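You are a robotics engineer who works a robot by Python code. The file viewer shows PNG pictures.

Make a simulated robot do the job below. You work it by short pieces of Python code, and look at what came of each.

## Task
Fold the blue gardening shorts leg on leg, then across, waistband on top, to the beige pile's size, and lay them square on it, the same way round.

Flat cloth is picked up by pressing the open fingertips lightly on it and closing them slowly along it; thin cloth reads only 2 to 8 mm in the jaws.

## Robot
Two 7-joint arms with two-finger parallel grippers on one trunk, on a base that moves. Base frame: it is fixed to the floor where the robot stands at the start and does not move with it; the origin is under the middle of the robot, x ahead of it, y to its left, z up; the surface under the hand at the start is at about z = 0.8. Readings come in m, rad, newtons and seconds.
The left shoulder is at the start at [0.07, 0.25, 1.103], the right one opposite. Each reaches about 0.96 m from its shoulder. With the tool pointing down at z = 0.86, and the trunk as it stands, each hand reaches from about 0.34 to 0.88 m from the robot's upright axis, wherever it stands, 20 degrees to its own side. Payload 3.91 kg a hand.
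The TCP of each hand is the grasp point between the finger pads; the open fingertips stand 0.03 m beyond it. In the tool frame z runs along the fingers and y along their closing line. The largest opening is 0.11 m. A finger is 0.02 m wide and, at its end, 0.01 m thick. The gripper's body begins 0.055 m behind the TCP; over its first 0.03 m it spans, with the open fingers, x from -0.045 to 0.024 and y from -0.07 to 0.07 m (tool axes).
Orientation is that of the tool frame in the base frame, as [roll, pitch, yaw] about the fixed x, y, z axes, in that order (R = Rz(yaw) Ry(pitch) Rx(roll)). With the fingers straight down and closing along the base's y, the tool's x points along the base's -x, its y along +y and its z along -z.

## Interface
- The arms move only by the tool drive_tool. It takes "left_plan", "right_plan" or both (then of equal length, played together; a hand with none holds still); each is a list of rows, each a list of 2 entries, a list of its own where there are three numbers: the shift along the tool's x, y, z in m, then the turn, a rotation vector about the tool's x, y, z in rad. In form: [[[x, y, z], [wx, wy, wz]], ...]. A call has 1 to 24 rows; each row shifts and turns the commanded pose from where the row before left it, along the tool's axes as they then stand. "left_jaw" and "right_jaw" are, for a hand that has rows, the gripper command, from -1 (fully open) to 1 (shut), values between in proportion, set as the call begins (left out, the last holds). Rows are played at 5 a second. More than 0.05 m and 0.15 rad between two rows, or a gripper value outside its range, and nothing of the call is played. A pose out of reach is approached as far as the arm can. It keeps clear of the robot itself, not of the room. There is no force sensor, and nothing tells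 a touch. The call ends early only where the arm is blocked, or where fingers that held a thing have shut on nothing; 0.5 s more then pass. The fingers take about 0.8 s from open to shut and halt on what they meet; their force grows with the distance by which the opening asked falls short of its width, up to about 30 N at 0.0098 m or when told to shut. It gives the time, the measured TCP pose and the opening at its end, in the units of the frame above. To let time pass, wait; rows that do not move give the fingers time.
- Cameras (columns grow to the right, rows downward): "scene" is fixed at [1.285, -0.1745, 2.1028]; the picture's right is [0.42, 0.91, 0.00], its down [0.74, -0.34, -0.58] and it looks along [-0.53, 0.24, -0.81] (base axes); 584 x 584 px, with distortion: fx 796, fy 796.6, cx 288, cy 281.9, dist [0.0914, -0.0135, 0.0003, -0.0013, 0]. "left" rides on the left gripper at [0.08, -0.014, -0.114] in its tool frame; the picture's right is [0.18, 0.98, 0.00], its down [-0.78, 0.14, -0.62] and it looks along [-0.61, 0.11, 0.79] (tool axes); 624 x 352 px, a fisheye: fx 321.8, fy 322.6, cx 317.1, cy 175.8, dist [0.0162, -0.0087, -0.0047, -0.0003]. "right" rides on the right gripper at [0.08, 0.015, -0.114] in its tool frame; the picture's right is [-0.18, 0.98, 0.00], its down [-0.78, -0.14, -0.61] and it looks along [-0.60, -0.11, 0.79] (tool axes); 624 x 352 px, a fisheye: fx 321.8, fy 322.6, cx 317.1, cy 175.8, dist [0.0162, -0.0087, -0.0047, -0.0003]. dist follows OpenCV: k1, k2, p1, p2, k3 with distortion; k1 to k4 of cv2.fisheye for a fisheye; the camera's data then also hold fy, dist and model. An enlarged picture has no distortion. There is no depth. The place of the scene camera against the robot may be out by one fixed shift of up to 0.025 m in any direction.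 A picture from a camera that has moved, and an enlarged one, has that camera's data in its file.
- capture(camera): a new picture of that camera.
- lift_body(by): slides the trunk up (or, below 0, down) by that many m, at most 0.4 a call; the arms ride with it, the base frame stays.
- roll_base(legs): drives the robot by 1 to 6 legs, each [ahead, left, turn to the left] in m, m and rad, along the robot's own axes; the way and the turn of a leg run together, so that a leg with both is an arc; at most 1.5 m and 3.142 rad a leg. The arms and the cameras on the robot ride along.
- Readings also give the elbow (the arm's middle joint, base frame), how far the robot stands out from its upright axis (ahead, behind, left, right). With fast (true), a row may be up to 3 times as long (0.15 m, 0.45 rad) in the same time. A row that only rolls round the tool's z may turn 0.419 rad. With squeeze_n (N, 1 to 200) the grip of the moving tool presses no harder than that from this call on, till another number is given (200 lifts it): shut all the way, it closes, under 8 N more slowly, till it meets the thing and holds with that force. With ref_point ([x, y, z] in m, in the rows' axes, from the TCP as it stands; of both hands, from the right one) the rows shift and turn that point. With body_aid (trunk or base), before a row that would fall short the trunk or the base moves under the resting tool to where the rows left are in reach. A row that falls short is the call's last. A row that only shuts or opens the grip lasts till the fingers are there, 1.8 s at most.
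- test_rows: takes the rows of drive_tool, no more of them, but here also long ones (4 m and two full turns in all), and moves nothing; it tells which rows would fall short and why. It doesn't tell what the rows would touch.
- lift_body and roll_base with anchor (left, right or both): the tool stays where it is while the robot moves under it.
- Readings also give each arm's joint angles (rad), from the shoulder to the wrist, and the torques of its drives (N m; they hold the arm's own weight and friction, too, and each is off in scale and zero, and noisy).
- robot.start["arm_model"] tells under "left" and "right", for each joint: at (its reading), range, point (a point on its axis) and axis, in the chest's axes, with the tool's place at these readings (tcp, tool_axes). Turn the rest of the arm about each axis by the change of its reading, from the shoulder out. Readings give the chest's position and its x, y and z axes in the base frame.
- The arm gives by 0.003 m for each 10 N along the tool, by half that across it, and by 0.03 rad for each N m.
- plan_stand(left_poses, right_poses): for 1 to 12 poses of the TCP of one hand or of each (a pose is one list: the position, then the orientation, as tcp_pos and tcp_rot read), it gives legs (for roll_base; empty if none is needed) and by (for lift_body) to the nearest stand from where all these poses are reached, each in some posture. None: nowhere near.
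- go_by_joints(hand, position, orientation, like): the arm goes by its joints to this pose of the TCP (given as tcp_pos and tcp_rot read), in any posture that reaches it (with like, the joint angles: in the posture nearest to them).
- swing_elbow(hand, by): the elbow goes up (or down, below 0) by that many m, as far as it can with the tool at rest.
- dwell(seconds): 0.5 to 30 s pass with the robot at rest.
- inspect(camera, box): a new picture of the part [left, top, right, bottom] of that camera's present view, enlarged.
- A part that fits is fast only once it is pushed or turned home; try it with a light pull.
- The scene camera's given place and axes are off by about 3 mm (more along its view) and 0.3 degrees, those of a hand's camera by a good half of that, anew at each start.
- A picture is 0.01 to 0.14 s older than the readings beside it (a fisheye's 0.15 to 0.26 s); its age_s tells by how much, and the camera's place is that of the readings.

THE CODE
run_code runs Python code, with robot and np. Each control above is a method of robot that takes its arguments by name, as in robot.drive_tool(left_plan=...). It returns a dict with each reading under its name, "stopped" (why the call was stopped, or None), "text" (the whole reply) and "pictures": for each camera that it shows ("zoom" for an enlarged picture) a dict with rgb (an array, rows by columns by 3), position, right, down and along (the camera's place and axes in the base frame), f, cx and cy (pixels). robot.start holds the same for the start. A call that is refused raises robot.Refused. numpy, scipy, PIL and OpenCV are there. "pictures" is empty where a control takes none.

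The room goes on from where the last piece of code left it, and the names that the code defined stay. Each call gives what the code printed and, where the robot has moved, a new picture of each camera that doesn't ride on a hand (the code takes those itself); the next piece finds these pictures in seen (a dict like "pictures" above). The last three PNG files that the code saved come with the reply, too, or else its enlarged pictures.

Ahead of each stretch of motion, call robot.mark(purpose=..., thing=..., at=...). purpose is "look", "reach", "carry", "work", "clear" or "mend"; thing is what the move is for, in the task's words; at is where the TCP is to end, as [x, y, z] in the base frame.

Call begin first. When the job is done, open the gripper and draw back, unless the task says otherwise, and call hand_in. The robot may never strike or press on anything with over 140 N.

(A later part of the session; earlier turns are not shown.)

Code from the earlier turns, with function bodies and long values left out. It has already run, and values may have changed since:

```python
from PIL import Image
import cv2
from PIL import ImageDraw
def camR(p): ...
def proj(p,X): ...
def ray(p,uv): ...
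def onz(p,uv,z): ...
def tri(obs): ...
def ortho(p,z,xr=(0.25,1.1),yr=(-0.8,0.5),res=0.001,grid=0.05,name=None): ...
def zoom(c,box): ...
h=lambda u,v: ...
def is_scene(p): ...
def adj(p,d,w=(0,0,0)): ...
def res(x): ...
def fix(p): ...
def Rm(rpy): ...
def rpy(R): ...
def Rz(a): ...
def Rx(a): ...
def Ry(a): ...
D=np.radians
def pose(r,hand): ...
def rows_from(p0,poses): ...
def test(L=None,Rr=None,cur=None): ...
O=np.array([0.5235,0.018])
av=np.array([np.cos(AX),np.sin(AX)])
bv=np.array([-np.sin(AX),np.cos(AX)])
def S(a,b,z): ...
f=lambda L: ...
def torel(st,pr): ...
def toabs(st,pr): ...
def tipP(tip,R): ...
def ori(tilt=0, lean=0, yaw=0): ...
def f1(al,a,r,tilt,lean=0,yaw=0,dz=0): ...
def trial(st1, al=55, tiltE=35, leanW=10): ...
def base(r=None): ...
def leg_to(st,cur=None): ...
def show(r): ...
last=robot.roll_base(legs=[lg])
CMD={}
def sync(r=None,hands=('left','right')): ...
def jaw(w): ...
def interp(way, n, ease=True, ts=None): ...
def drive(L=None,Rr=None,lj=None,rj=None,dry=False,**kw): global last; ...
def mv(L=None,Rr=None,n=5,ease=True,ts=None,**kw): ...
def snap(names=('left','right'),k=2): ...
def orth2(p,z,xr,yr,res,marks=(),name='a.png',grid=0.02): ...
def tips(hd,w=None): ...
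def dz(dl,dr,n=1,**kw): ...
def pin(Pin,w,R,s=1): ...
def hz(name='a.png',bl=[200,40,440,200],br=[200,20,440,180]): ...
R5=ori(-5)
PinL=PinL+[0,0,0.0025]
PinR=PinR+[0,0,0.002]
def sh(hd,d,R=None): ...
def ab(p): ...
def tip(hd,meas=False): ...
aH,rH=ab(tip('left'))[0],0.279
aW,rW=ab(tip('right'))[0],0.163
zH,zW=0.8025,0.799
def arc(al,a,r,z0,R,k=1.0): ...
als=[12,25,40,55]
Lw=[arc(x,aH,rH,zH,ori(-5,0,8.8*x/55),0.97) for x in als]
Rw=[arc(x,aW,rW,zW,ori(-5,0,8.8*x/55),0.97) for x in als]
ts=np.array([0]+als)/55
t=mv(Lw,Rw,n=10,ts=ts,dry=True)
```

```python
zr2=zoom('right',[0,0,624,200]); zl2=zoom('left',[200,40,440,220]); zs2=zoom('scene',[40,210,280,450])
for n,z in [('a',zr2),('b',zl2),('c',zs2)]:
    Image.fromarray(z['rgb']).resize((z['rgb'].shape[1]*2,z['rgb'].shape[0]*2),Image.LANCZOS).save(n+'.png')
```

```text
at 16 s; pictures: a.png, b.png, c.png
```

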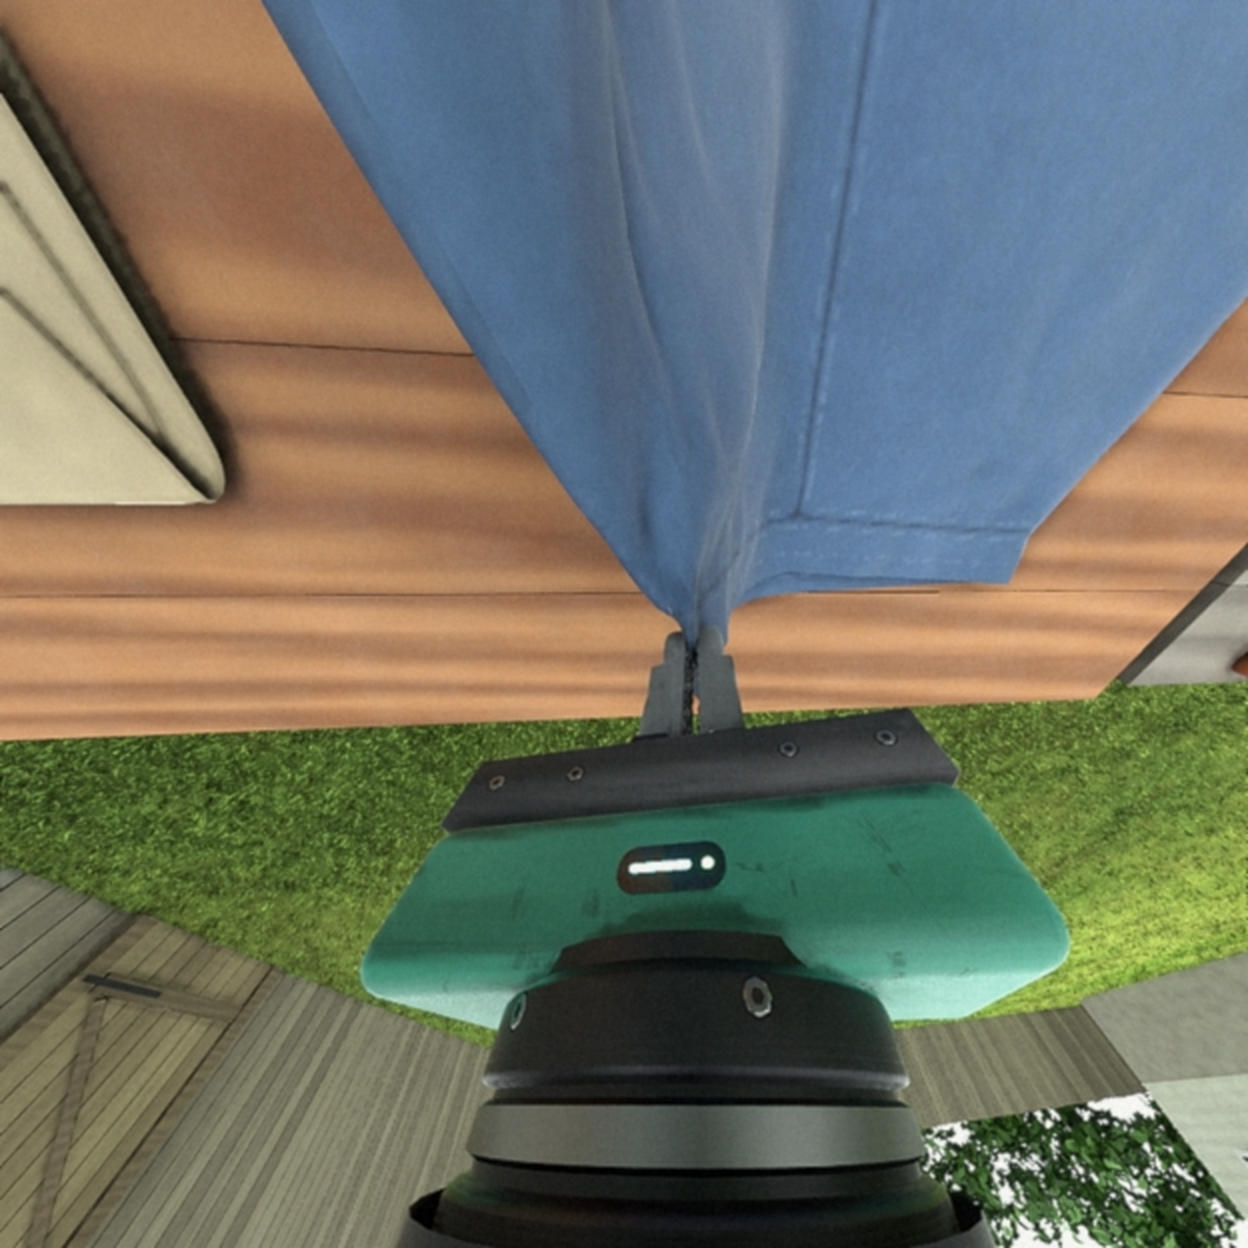

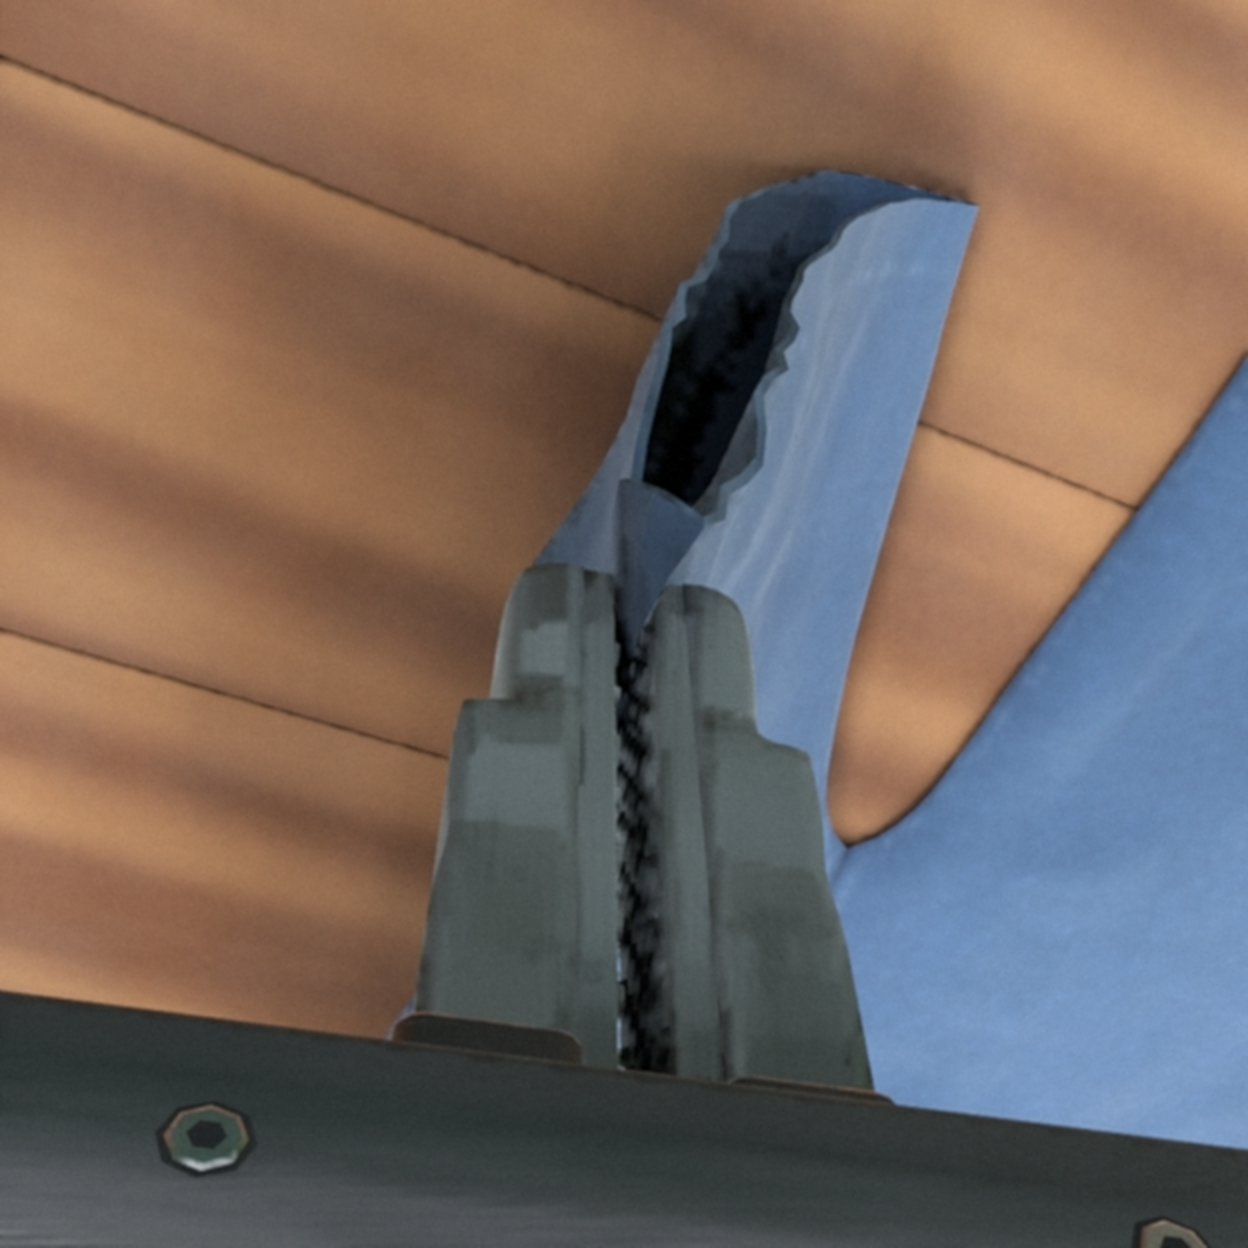

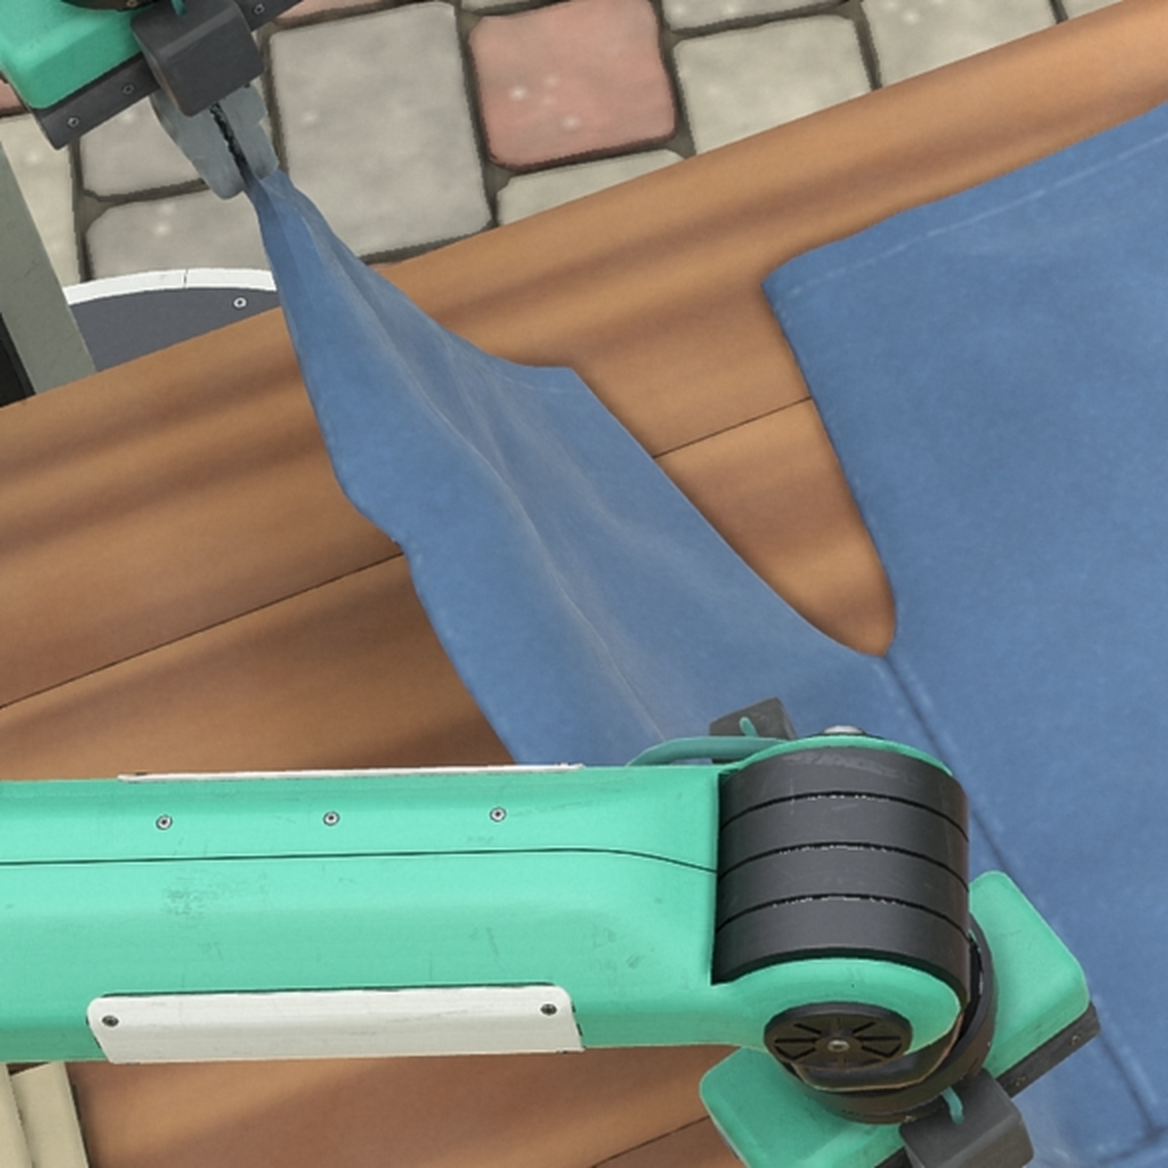

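```python
aA=aH+(aW-aH)*rH/(rH-rW); A=S(aA,0,0); th=2*np.arctan(rH*np.cos(D(55))/(aA-aH))
b=base(); c=A+Rz(-th)@(np.array([b[0],b[1],0])-A); st2=(c[0],c[1],b[2]-th); print(st2,np.degrees(th))
def emu(st,L): return [toabs(base(),torel(st,p)) for p in L]   # poses meant for stand st, as they would lie from the present stand
def down_way(tE=40,lean=10):
    als=[140,155,168,180]; tl=[10,25,35,tE]; yw=[-8,-6,-4,-3]; dzs=[0,0.003,0.008,0.018]
    L=[arc(x,aH,rH,zH+d,ori(t,0,y),0.97) for x,t,y,d in zip(als,tl,yw,dzs)]
    R_=[arc(x,aW,rW,zW+d*1.2,ori(t,lean*t/tE,y),0.97) for x,t,y,d in zip(als,tl,yw,dzs)]
    return L,R_
L,R_=down_way()
L.append((L[-1][0]-0.06*L[-1][1][:,2],L[-1][1])); R_.append((R_[-1][0]-0.06*R_[-1][1][:,2],R_[-1][1]))
t=test(emu(st2,L),emu(st2,R_)); print(t)
if 'every row' in t:
    lg=leg_to(st2); print(lg)
    last=robot.roll_base(legs=[lg]); show(last); sync()
    print(ab(tip('left')),ab(tip('right')))
    hz('a.png',[100,0,540,300],[100,0,540,300]); z=zoom('scene',[100,150,480,530]); Image.fromarray(z['rgb']).resize((1168,1168),Image.LANCZOS).save('b.png')
```

```text
(np.float64(0.010495717970808727), np.float64(0.1416121831327381), np.float64(0.2285951043428452)) 17.55570734330134
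every row is in reach
[0.11713605112281929, 0.40842832107458893, -0.30640489565715484]
t 19.2 stopped None base [0.0024, 0.1471, 0.239] chest z 1.1034
  left [0.3477 0.1708 1.0542] [ 3.054e+00 -2.000e-03  3.051e+00] w 0.0025 q [2.047, 0.136, -1.548, 2.049, 2.028, -1.522, 1.564] tau [17.21, 2.1, 9.69, -3.74, 0.29, 0.2, -0.22] elb [0.354, 0.5219, 1.287]
  right [0.7815 0.1302 0.9586] [ 3.056e+00 -1.000e-03  3.051e+00] w 0.0043 q [1.735, 0.469, -1.751, 1.121, -1.346, 1.468, -2.189] tau [32.64, 1.17, 8.88, -1.24, -0.04, 0.18, 0.24] elb [0.5208, -0.156, 1.1592]
[-0.16580642  0.16585065] [0.26472639 0.09877992]
at 20 s; pictures: scene, a.png, b.png
```

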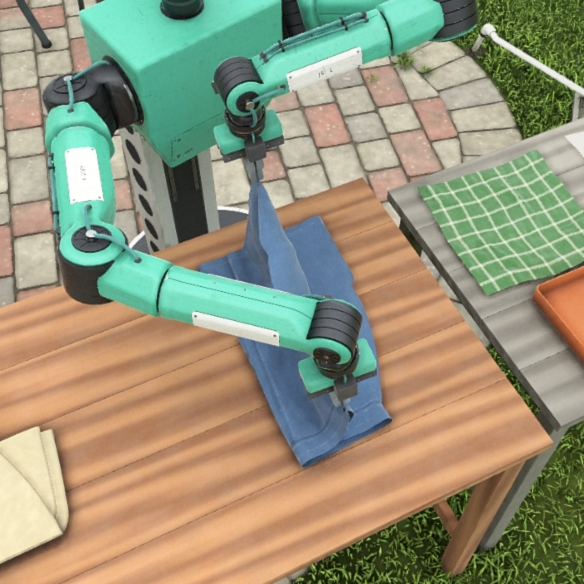

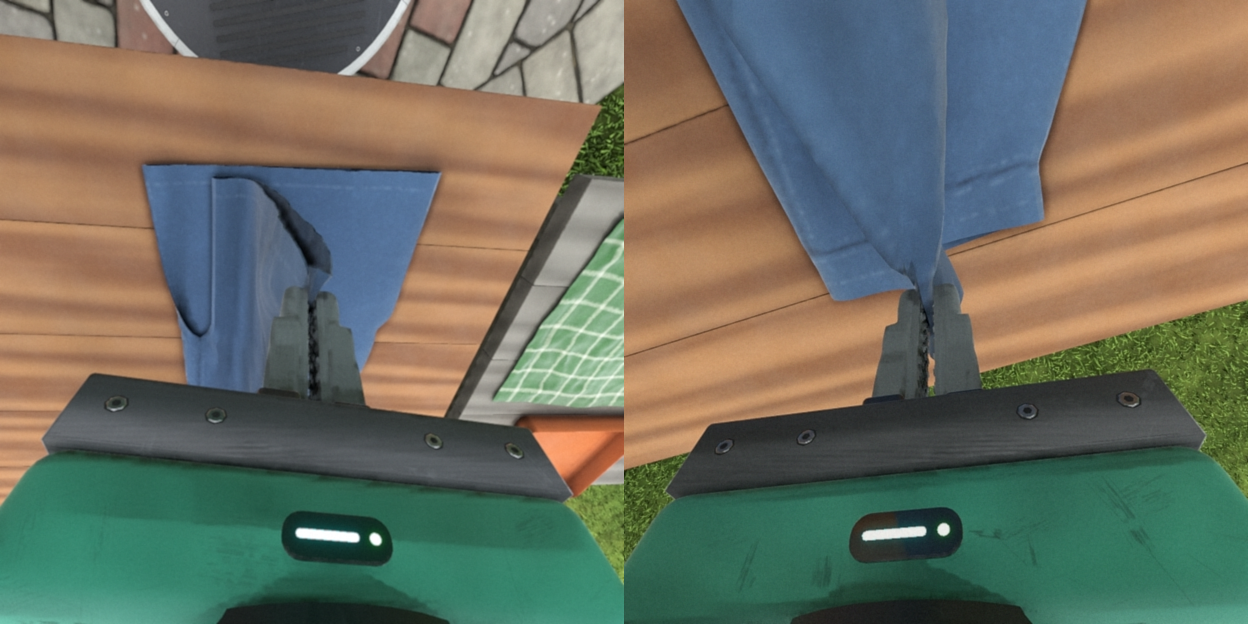

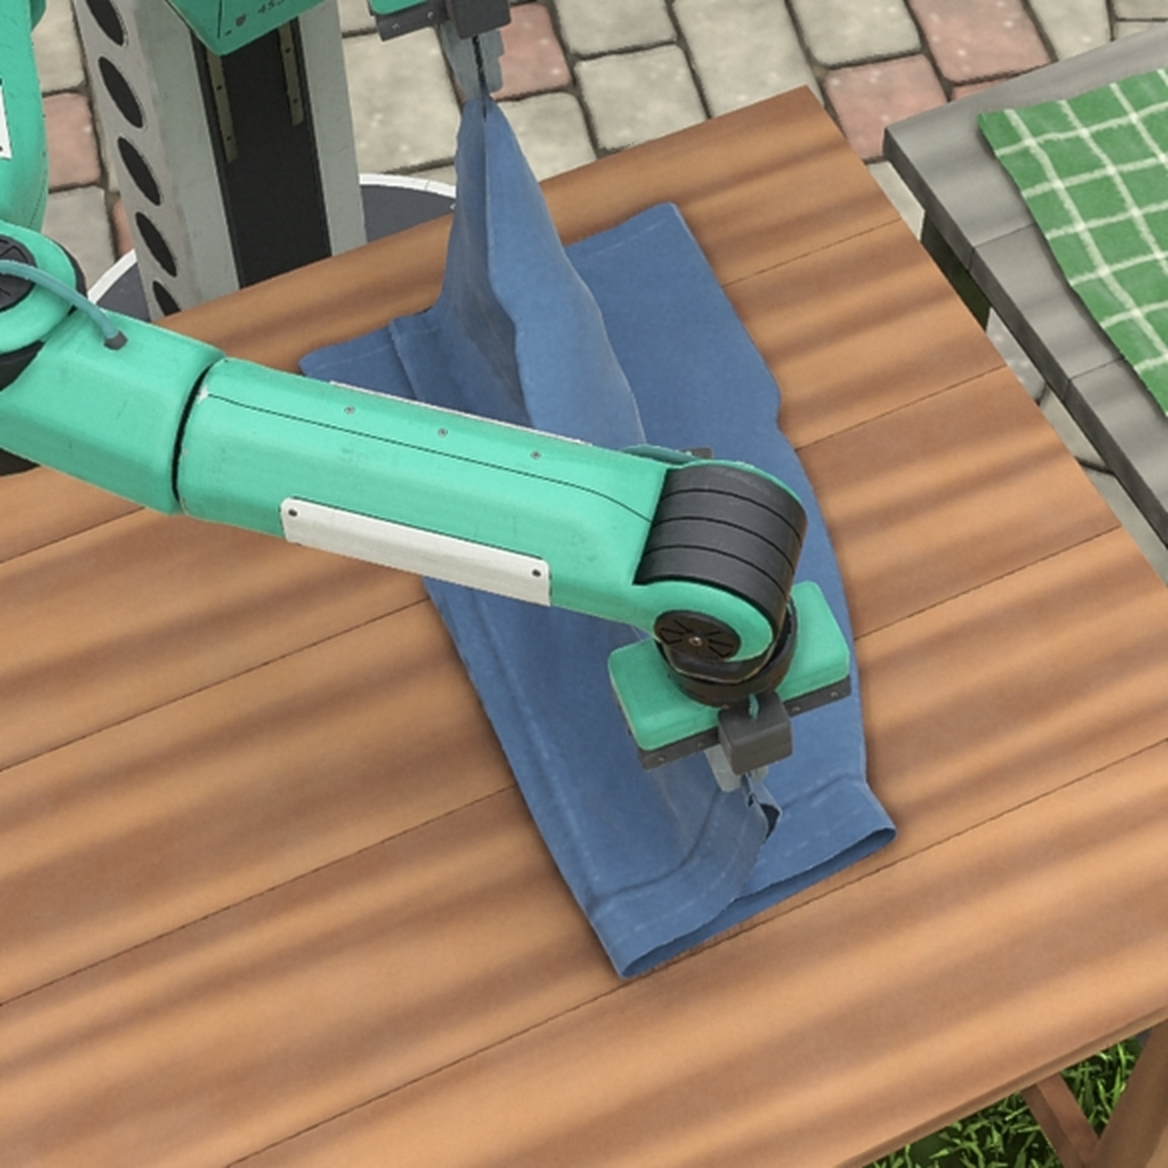

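```python
zl3=zoom('left',[120,0,520,260]); zr3=zoom('right',[60,0,560,260]); zs3=zoom('scene',[170,190,430,500])
def orthS(p,z,ar,br,res,name,marks=(),grid=0.02):
    as_=np.arange(ar[1],ar[0],-res); bs=np.arange(br[1],br[0],-res)
    A_,B_=np.meshgrid(as_,bs,indexing='ij')
    XY=O+A_[...,None]*av+B_[...,None]*bv
    uv=proj(p,np.concatenate([XY,np.full(A_.shape+(1,),z)],-1)).astype(np.float32)
    im=Image.fromarray(cv2.remap(p['rgb'],uv[...,0],uv[...,1],cv2.INTER_CUBIC)); d=ImageDraw.Draw(im,'RGBA')
    for x in np.arange(np.ceil(ar[0]/grid)*grid,ar[1],grid):
        r=(ar[1]-x)/res; d.line([(0,r),(im.width,r)],fill=(255,255,255,50)); d.text((2,r-10),f'{x:.2f}',fill=(255,255,0,255))
    for y in np.arange(np.ceil(br[0]/grid)*grid,br[1],grid):
        c=(br[1]-y)/res; d.line([(c,0),(c,im.height)],fill=(255,255,255,50)); d.text((c+2,2),f'{y:.2f}',fill=(255,255,0,255))
    for m in marks:
        c=(br[1]-m[1])/res; r=(ar[1]-m[0])/res; d.ellipse([c-4,r-4,c+4,r+4],outline=(255,0,0),width=2)
    if name: im.save(name)
    return im
def hs(ims,name):
    Image.fromarray(np.hstack([np.array(i) for i in ims])).save(name)
hs([orthS(fix(zs3),0.804,(-0.25,0.34),(-0.06,0.38),0.0007,None),orthS(zl3,0.804,(-0.25,0.34),(-0.06,0.38),0.0007,None)],'a.png')
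orthS(zr3,0.804,(-0.05,0.34),(-0.06,0.38),0.0006,'b.png')
Image.fromarray(zl3['rgb']).resize((1248,1248),Image.LANCZOS).save('c.png')
```

```text
at 20 s; pictures: a.png, b.png, c.png
```

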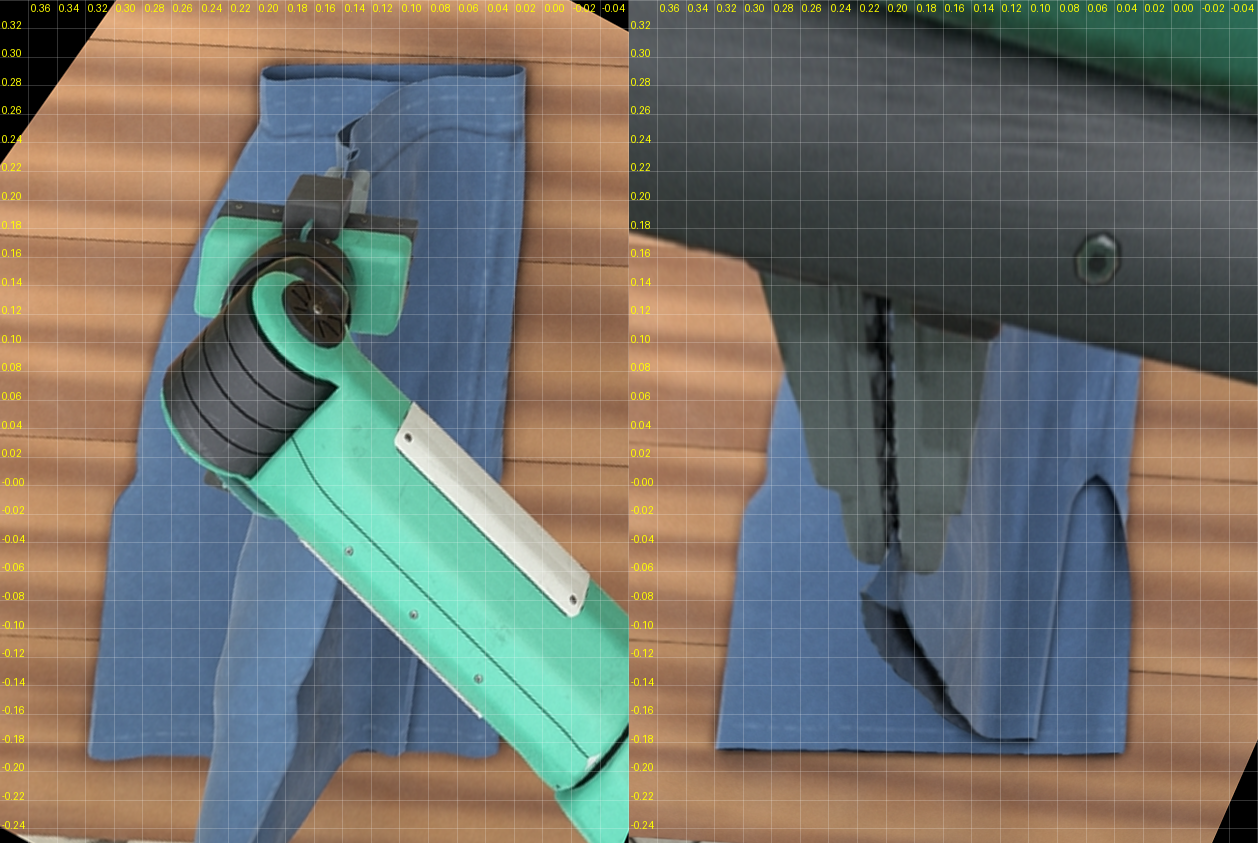

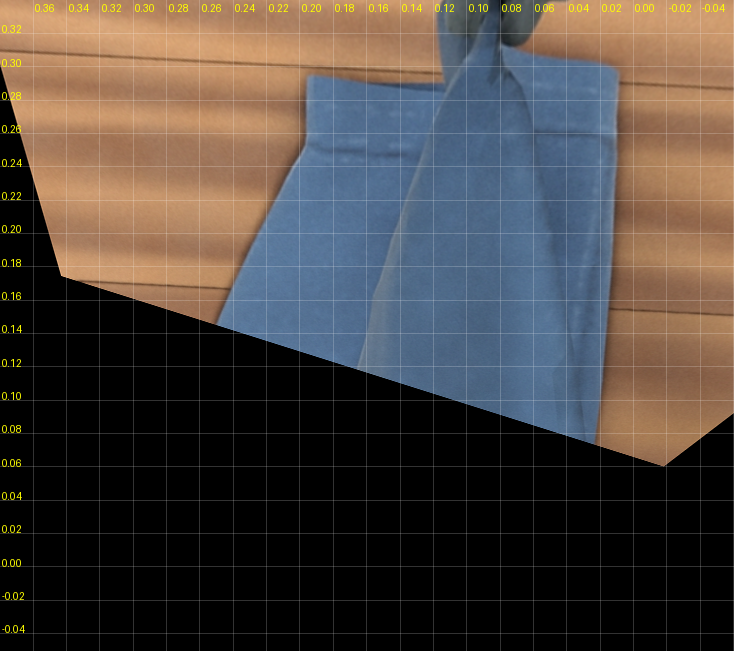

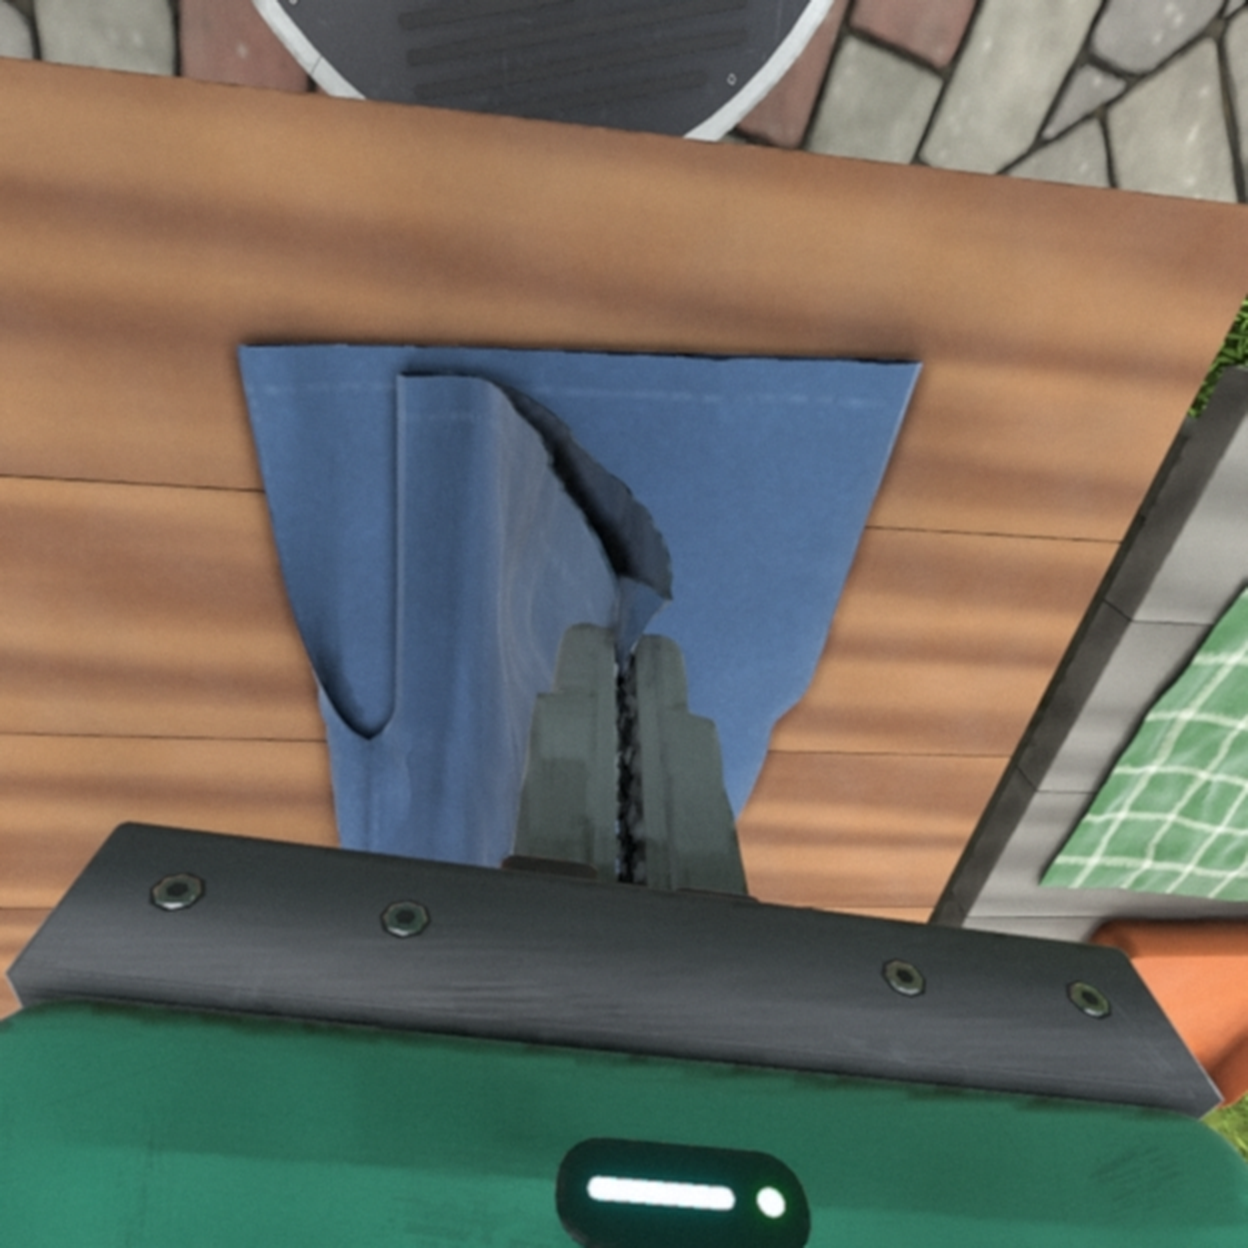

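```python
def TP(a,b,z,R): return tipP(S(a,b,z),R)
a1,a2=-0.165,0.265
Lw=[TP(a1,0.11,zH+0.268,ori(-5,0,-5)),TP(a1,0.04,zH+0.283,ori(-5,0,-2))]
Rw=[TP(a2-0.002,0.066,zW+0.158,ori(-5,0,-5)),TP(a2,0.025,zW+0.170,ori(-5,0,-2))]
t=mv(Lw,Rw,n=6,ts=[0,0.55,1],dry=True); print(t)
if 'every row' in t:
    robot.mark(purpose='mend',thing='blue gardening shorts, roll the fold back to the centre seam',at=list(map(float,Lw[-1][0])))
    mv(Lw,Rw,n=6,ts=[0,0.55,1])
    zl3=zoom('left',[120,0,520,260]); zr3=zoom('right',[60,0,560,260]); zs3=zoom('scene',[150,170,430,500])
    hs([orthS(fix(zs3),0.804,(-0.25,0.34),(-0.06,0.38),0.0007,None),orthS(zl3,0.804,(-0.25,0.34),(-0.06,0.38),0.0007,None)],'a.png')
    orthS(zr3,0.804,(-0.05,0.34),(-0.06,0.38),0.0006,'b.png')
```

```text
every row is in reach
t 21.2 stopped None base [0.0024, 0.1472, 0.239] chest z 1.103
  left [0.3564 0.0451 1.115 ] [ 3.058e+00  2.000e-03 -3.116e+00] w 0.0025 q [2.155, -0.161, -1.473, 1.684, 2.143, -1.585, 1.649] tau [15.43, 6.88, 9.33, -4.07, 0.32, 0.12, -0.21] elb [0.353, 0.401, 1.321]
  right [0.7868 0.0555 0.9988] [ 3.051 -0.004 -3.114] w 0.0043 q [1.784, 0.597, -1.723, 1.154, -1.333, 1.552, -2.391] tau [31.41, -0.12, 8.77, -0.78, -0.06, 0.19, 0.17] elb [0.5049, -0.2059, 1.1729]
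  err left [-0.  -0.1 -0.4] [-0.21 -0.12 -0.03]
  err right [ 0.3 -1.  -0.1] [0.18 0.23 0.08]
at 22 s; pictures: scene, a.png, b.png
```

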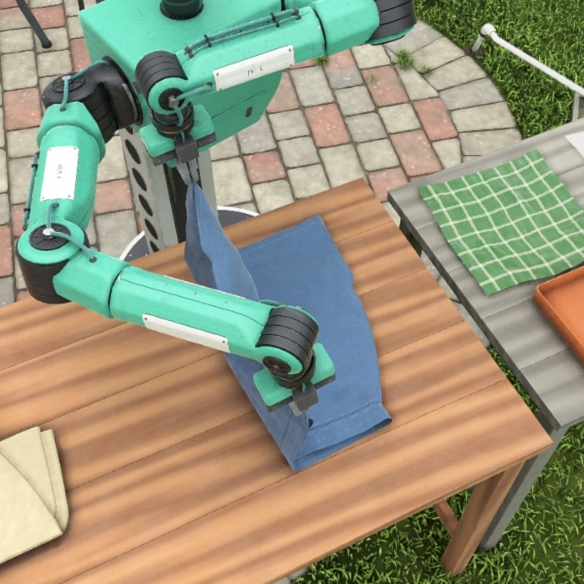

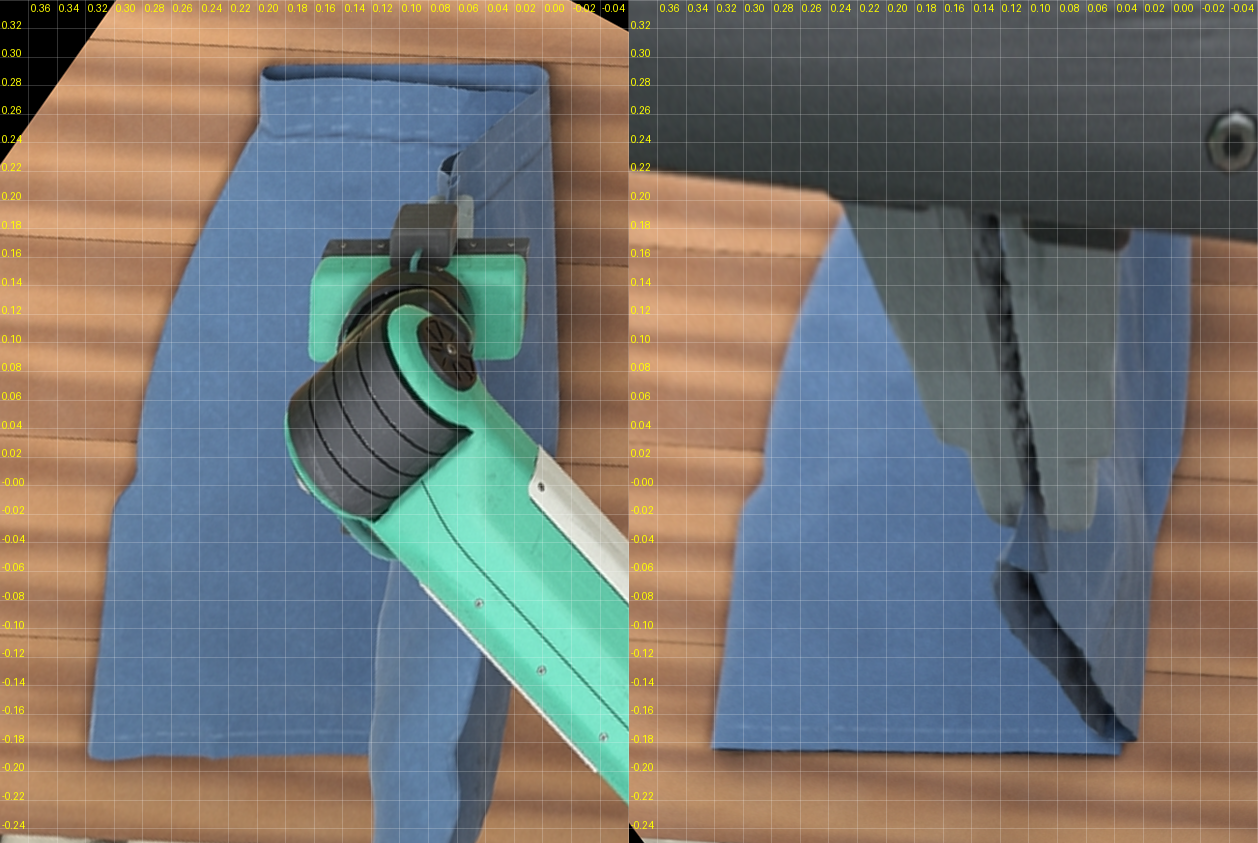

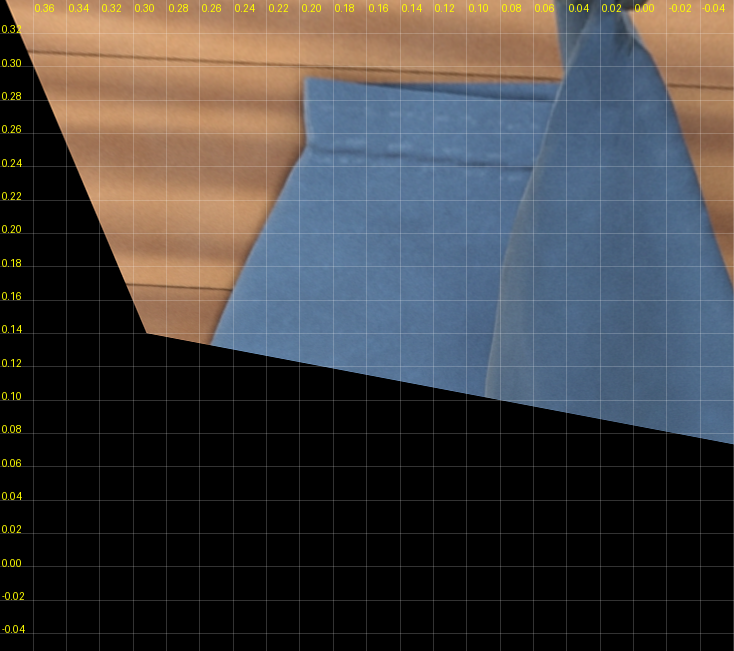

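```python
robot.mark(purpose='work',thing='blue gardening shorts, fold leg on leg',at=list(map(float,S(a1,0.32,0.84))))
Lw=[TP(a1,0.165,zH+0.158,ori(8,0,-3))]
Rw=[TP(a2+0.002,0.098,zW+0.099,ori(8,3,-3))]
mv(Lw,Rw,n=7)
def look1():
    global zl3,zr3,zs3
    zl3=zoom('left',[120,0,520,260]); zr3=zoom('right',[60,0,560,260]); zs3=zoom('scene',[150,170,430,500])
    hs([orthS(fix(zs3),0.804,(-0.25,0.34),(-0.06,0.38),0.0007,None),orthS(zl3,0.806,(-0.25,0.34),(-0.06,0.38),0.0007,None)],'a.png')
    orthS(zr3,0.806,(-0.05,0.34),(-0.06,0.38),0.0006,'b.png')
    hs([zl3['rgb'],zr3['rgb']],'c.png')
look1()
```

```text
t 24.3 stopped None base [0.0024, 0.1472, 0.239] chest z 1.1033
  left [0.3492 0.1772 0.9907] [-3.002e+00 -2.000e-03 -3.133e+00] w 0.0025 q [1.923, 0.248, -1.634, 2.176, 1.852, -1.262, 1.674] tau [17.75, 0.31, 9.66, -2.85, 0.2, 0.5, -0.19] elb [0.358, 0.5691, 1.2379]
  right [0.7824 0.1365 0.9276] [-2.999  0.052 -3.131] w 0.0043 q [1.723, 0.372, -1.829, 1.086, -1.482, 1.538, -2.225] tau [32.78, 2.25, 8.37, -1.46, -0.21, 0.26, 0.14] elb [0.527, -0.117, 1.1559]
  err left [0.5 0.4 0.5] [ 0.    0.11 -0.01]
  err right [-0.   0.2 -0.1] [-0.17  0.02  0.1 ]
at 24 s; pictures: scene, a.png, b.png, c.png
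```

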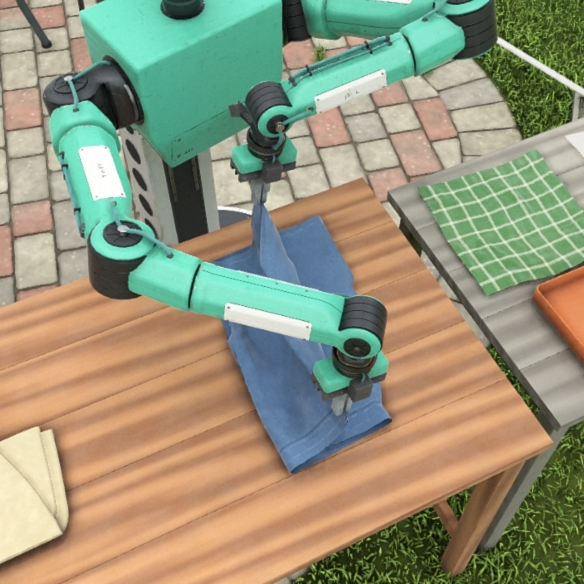

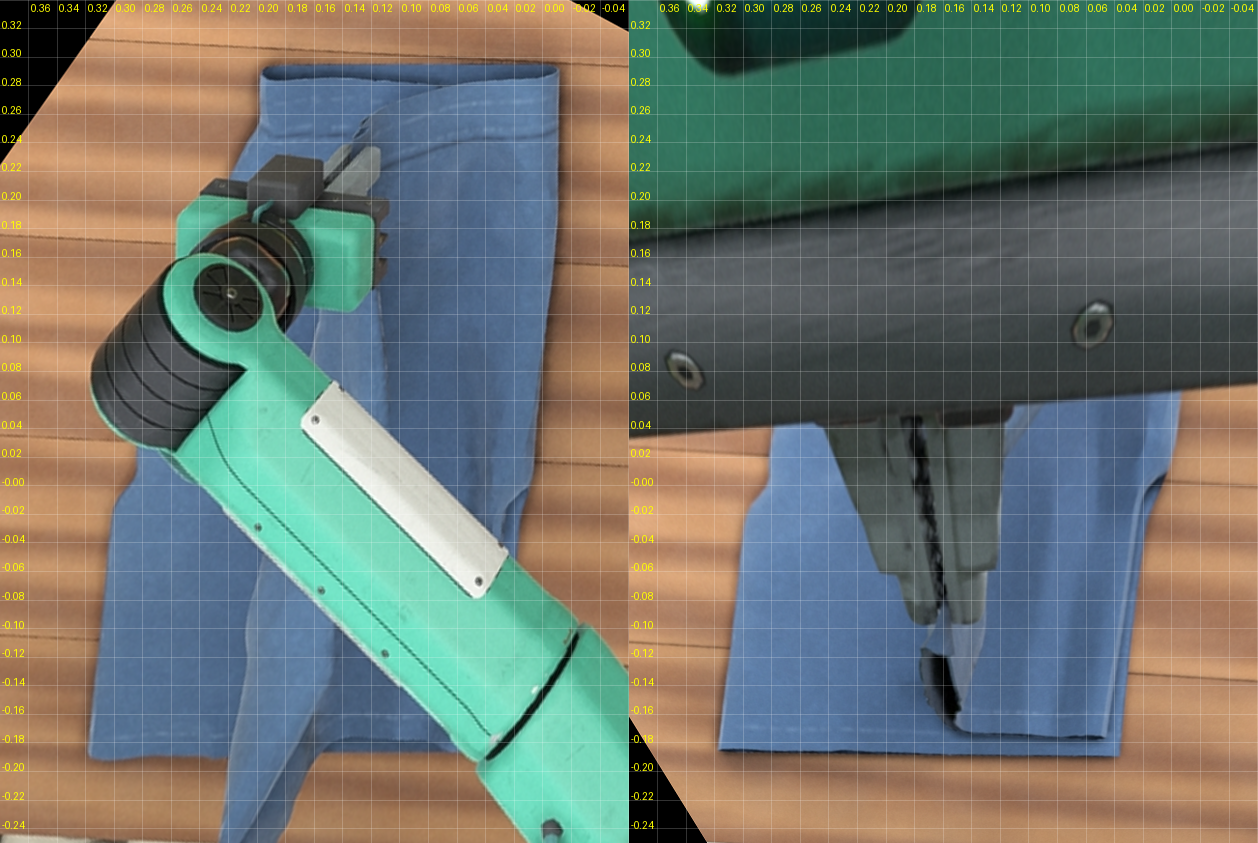

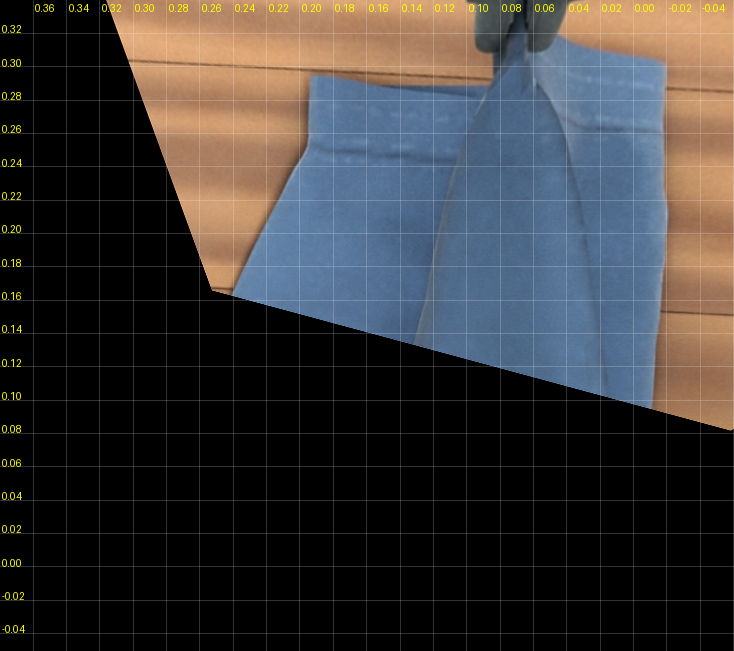

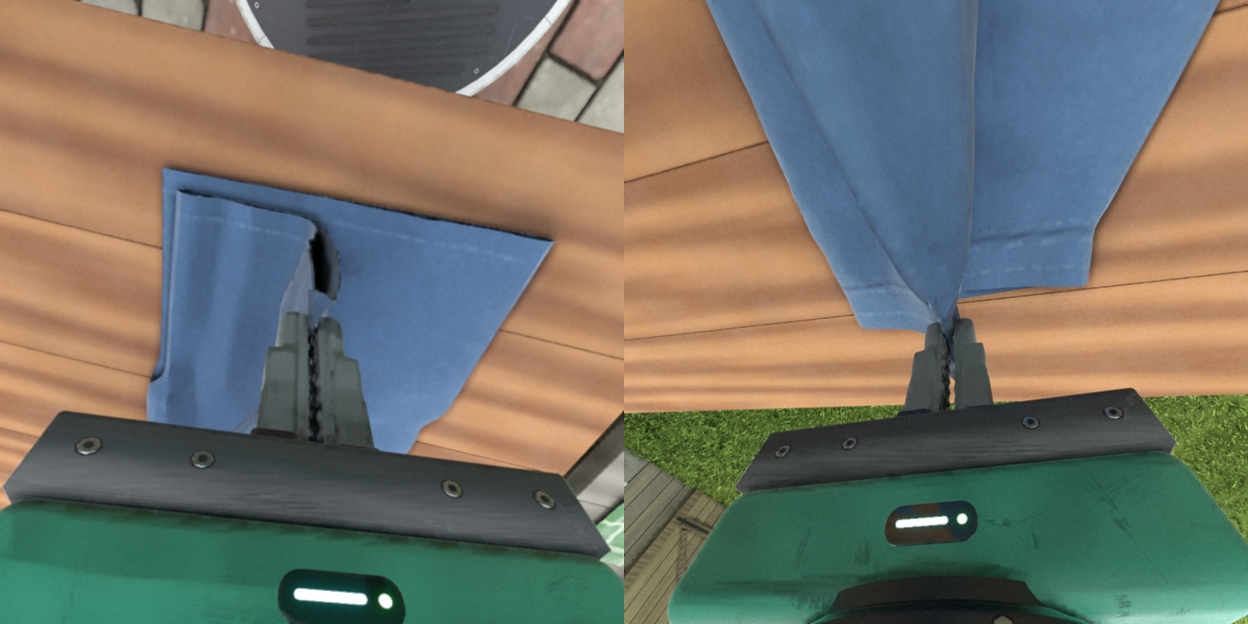

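```python
Lw=[TP(-0.166,0.24,zH+0.085,ori(25,0,-3)),TP(-0.166,0.303,zH+0.02,ori(40,0,-3))]
Rw=[TP(0.267,0.142,zW+0.060,ori(25,7,-3)),TP(0.266,0.180,zW+0.024,ori(40,10,-3))]
t=mv(Lw,Rw,n=7,ts=[0,0.53,1],dry=True); print(t)
if 'every row' in t:
    mv(Lw,Rw,n=7,ts=[0,0.53,1]); look1()
```

```text
every row is in reach
t 27.0 stopped None base [0.0024, 0.1472, 0.239] chest z 1.1039
  left [0.3394 0.3287 0.8458] [-2.444  0.005 -3.131] w 0.0025 q [1.442, 0.979, -1.801, 2.34, 1.637, -0.756, 0.991] tau [13.81, 1.36, 9.07, 3.4, 0.41, 0.87, -0.18] elb [0.1739, 0.774, 1.0689]
  right [0.7742 0.2328 0.8458] [-2.445  0.174 -3.135] w 0.0043 q [1.534, -0.18, -2.093, 0.478, -1.691, 1.745, -2.218] tau [34.05, 2.17, 3.87, -3.46, -0.56, 0.65, 0.13] elb [0.4909, 0.0972, 1.08]
  err left [ 0.3 -0.9  0.3] [ 0.03 -0.29  0.11]
  err right [ 0.3 -0.4  0.2] [ 0.09  0.03 -0.11]
at 28 s; pictures: scene, a.png, b.png, c.png
```

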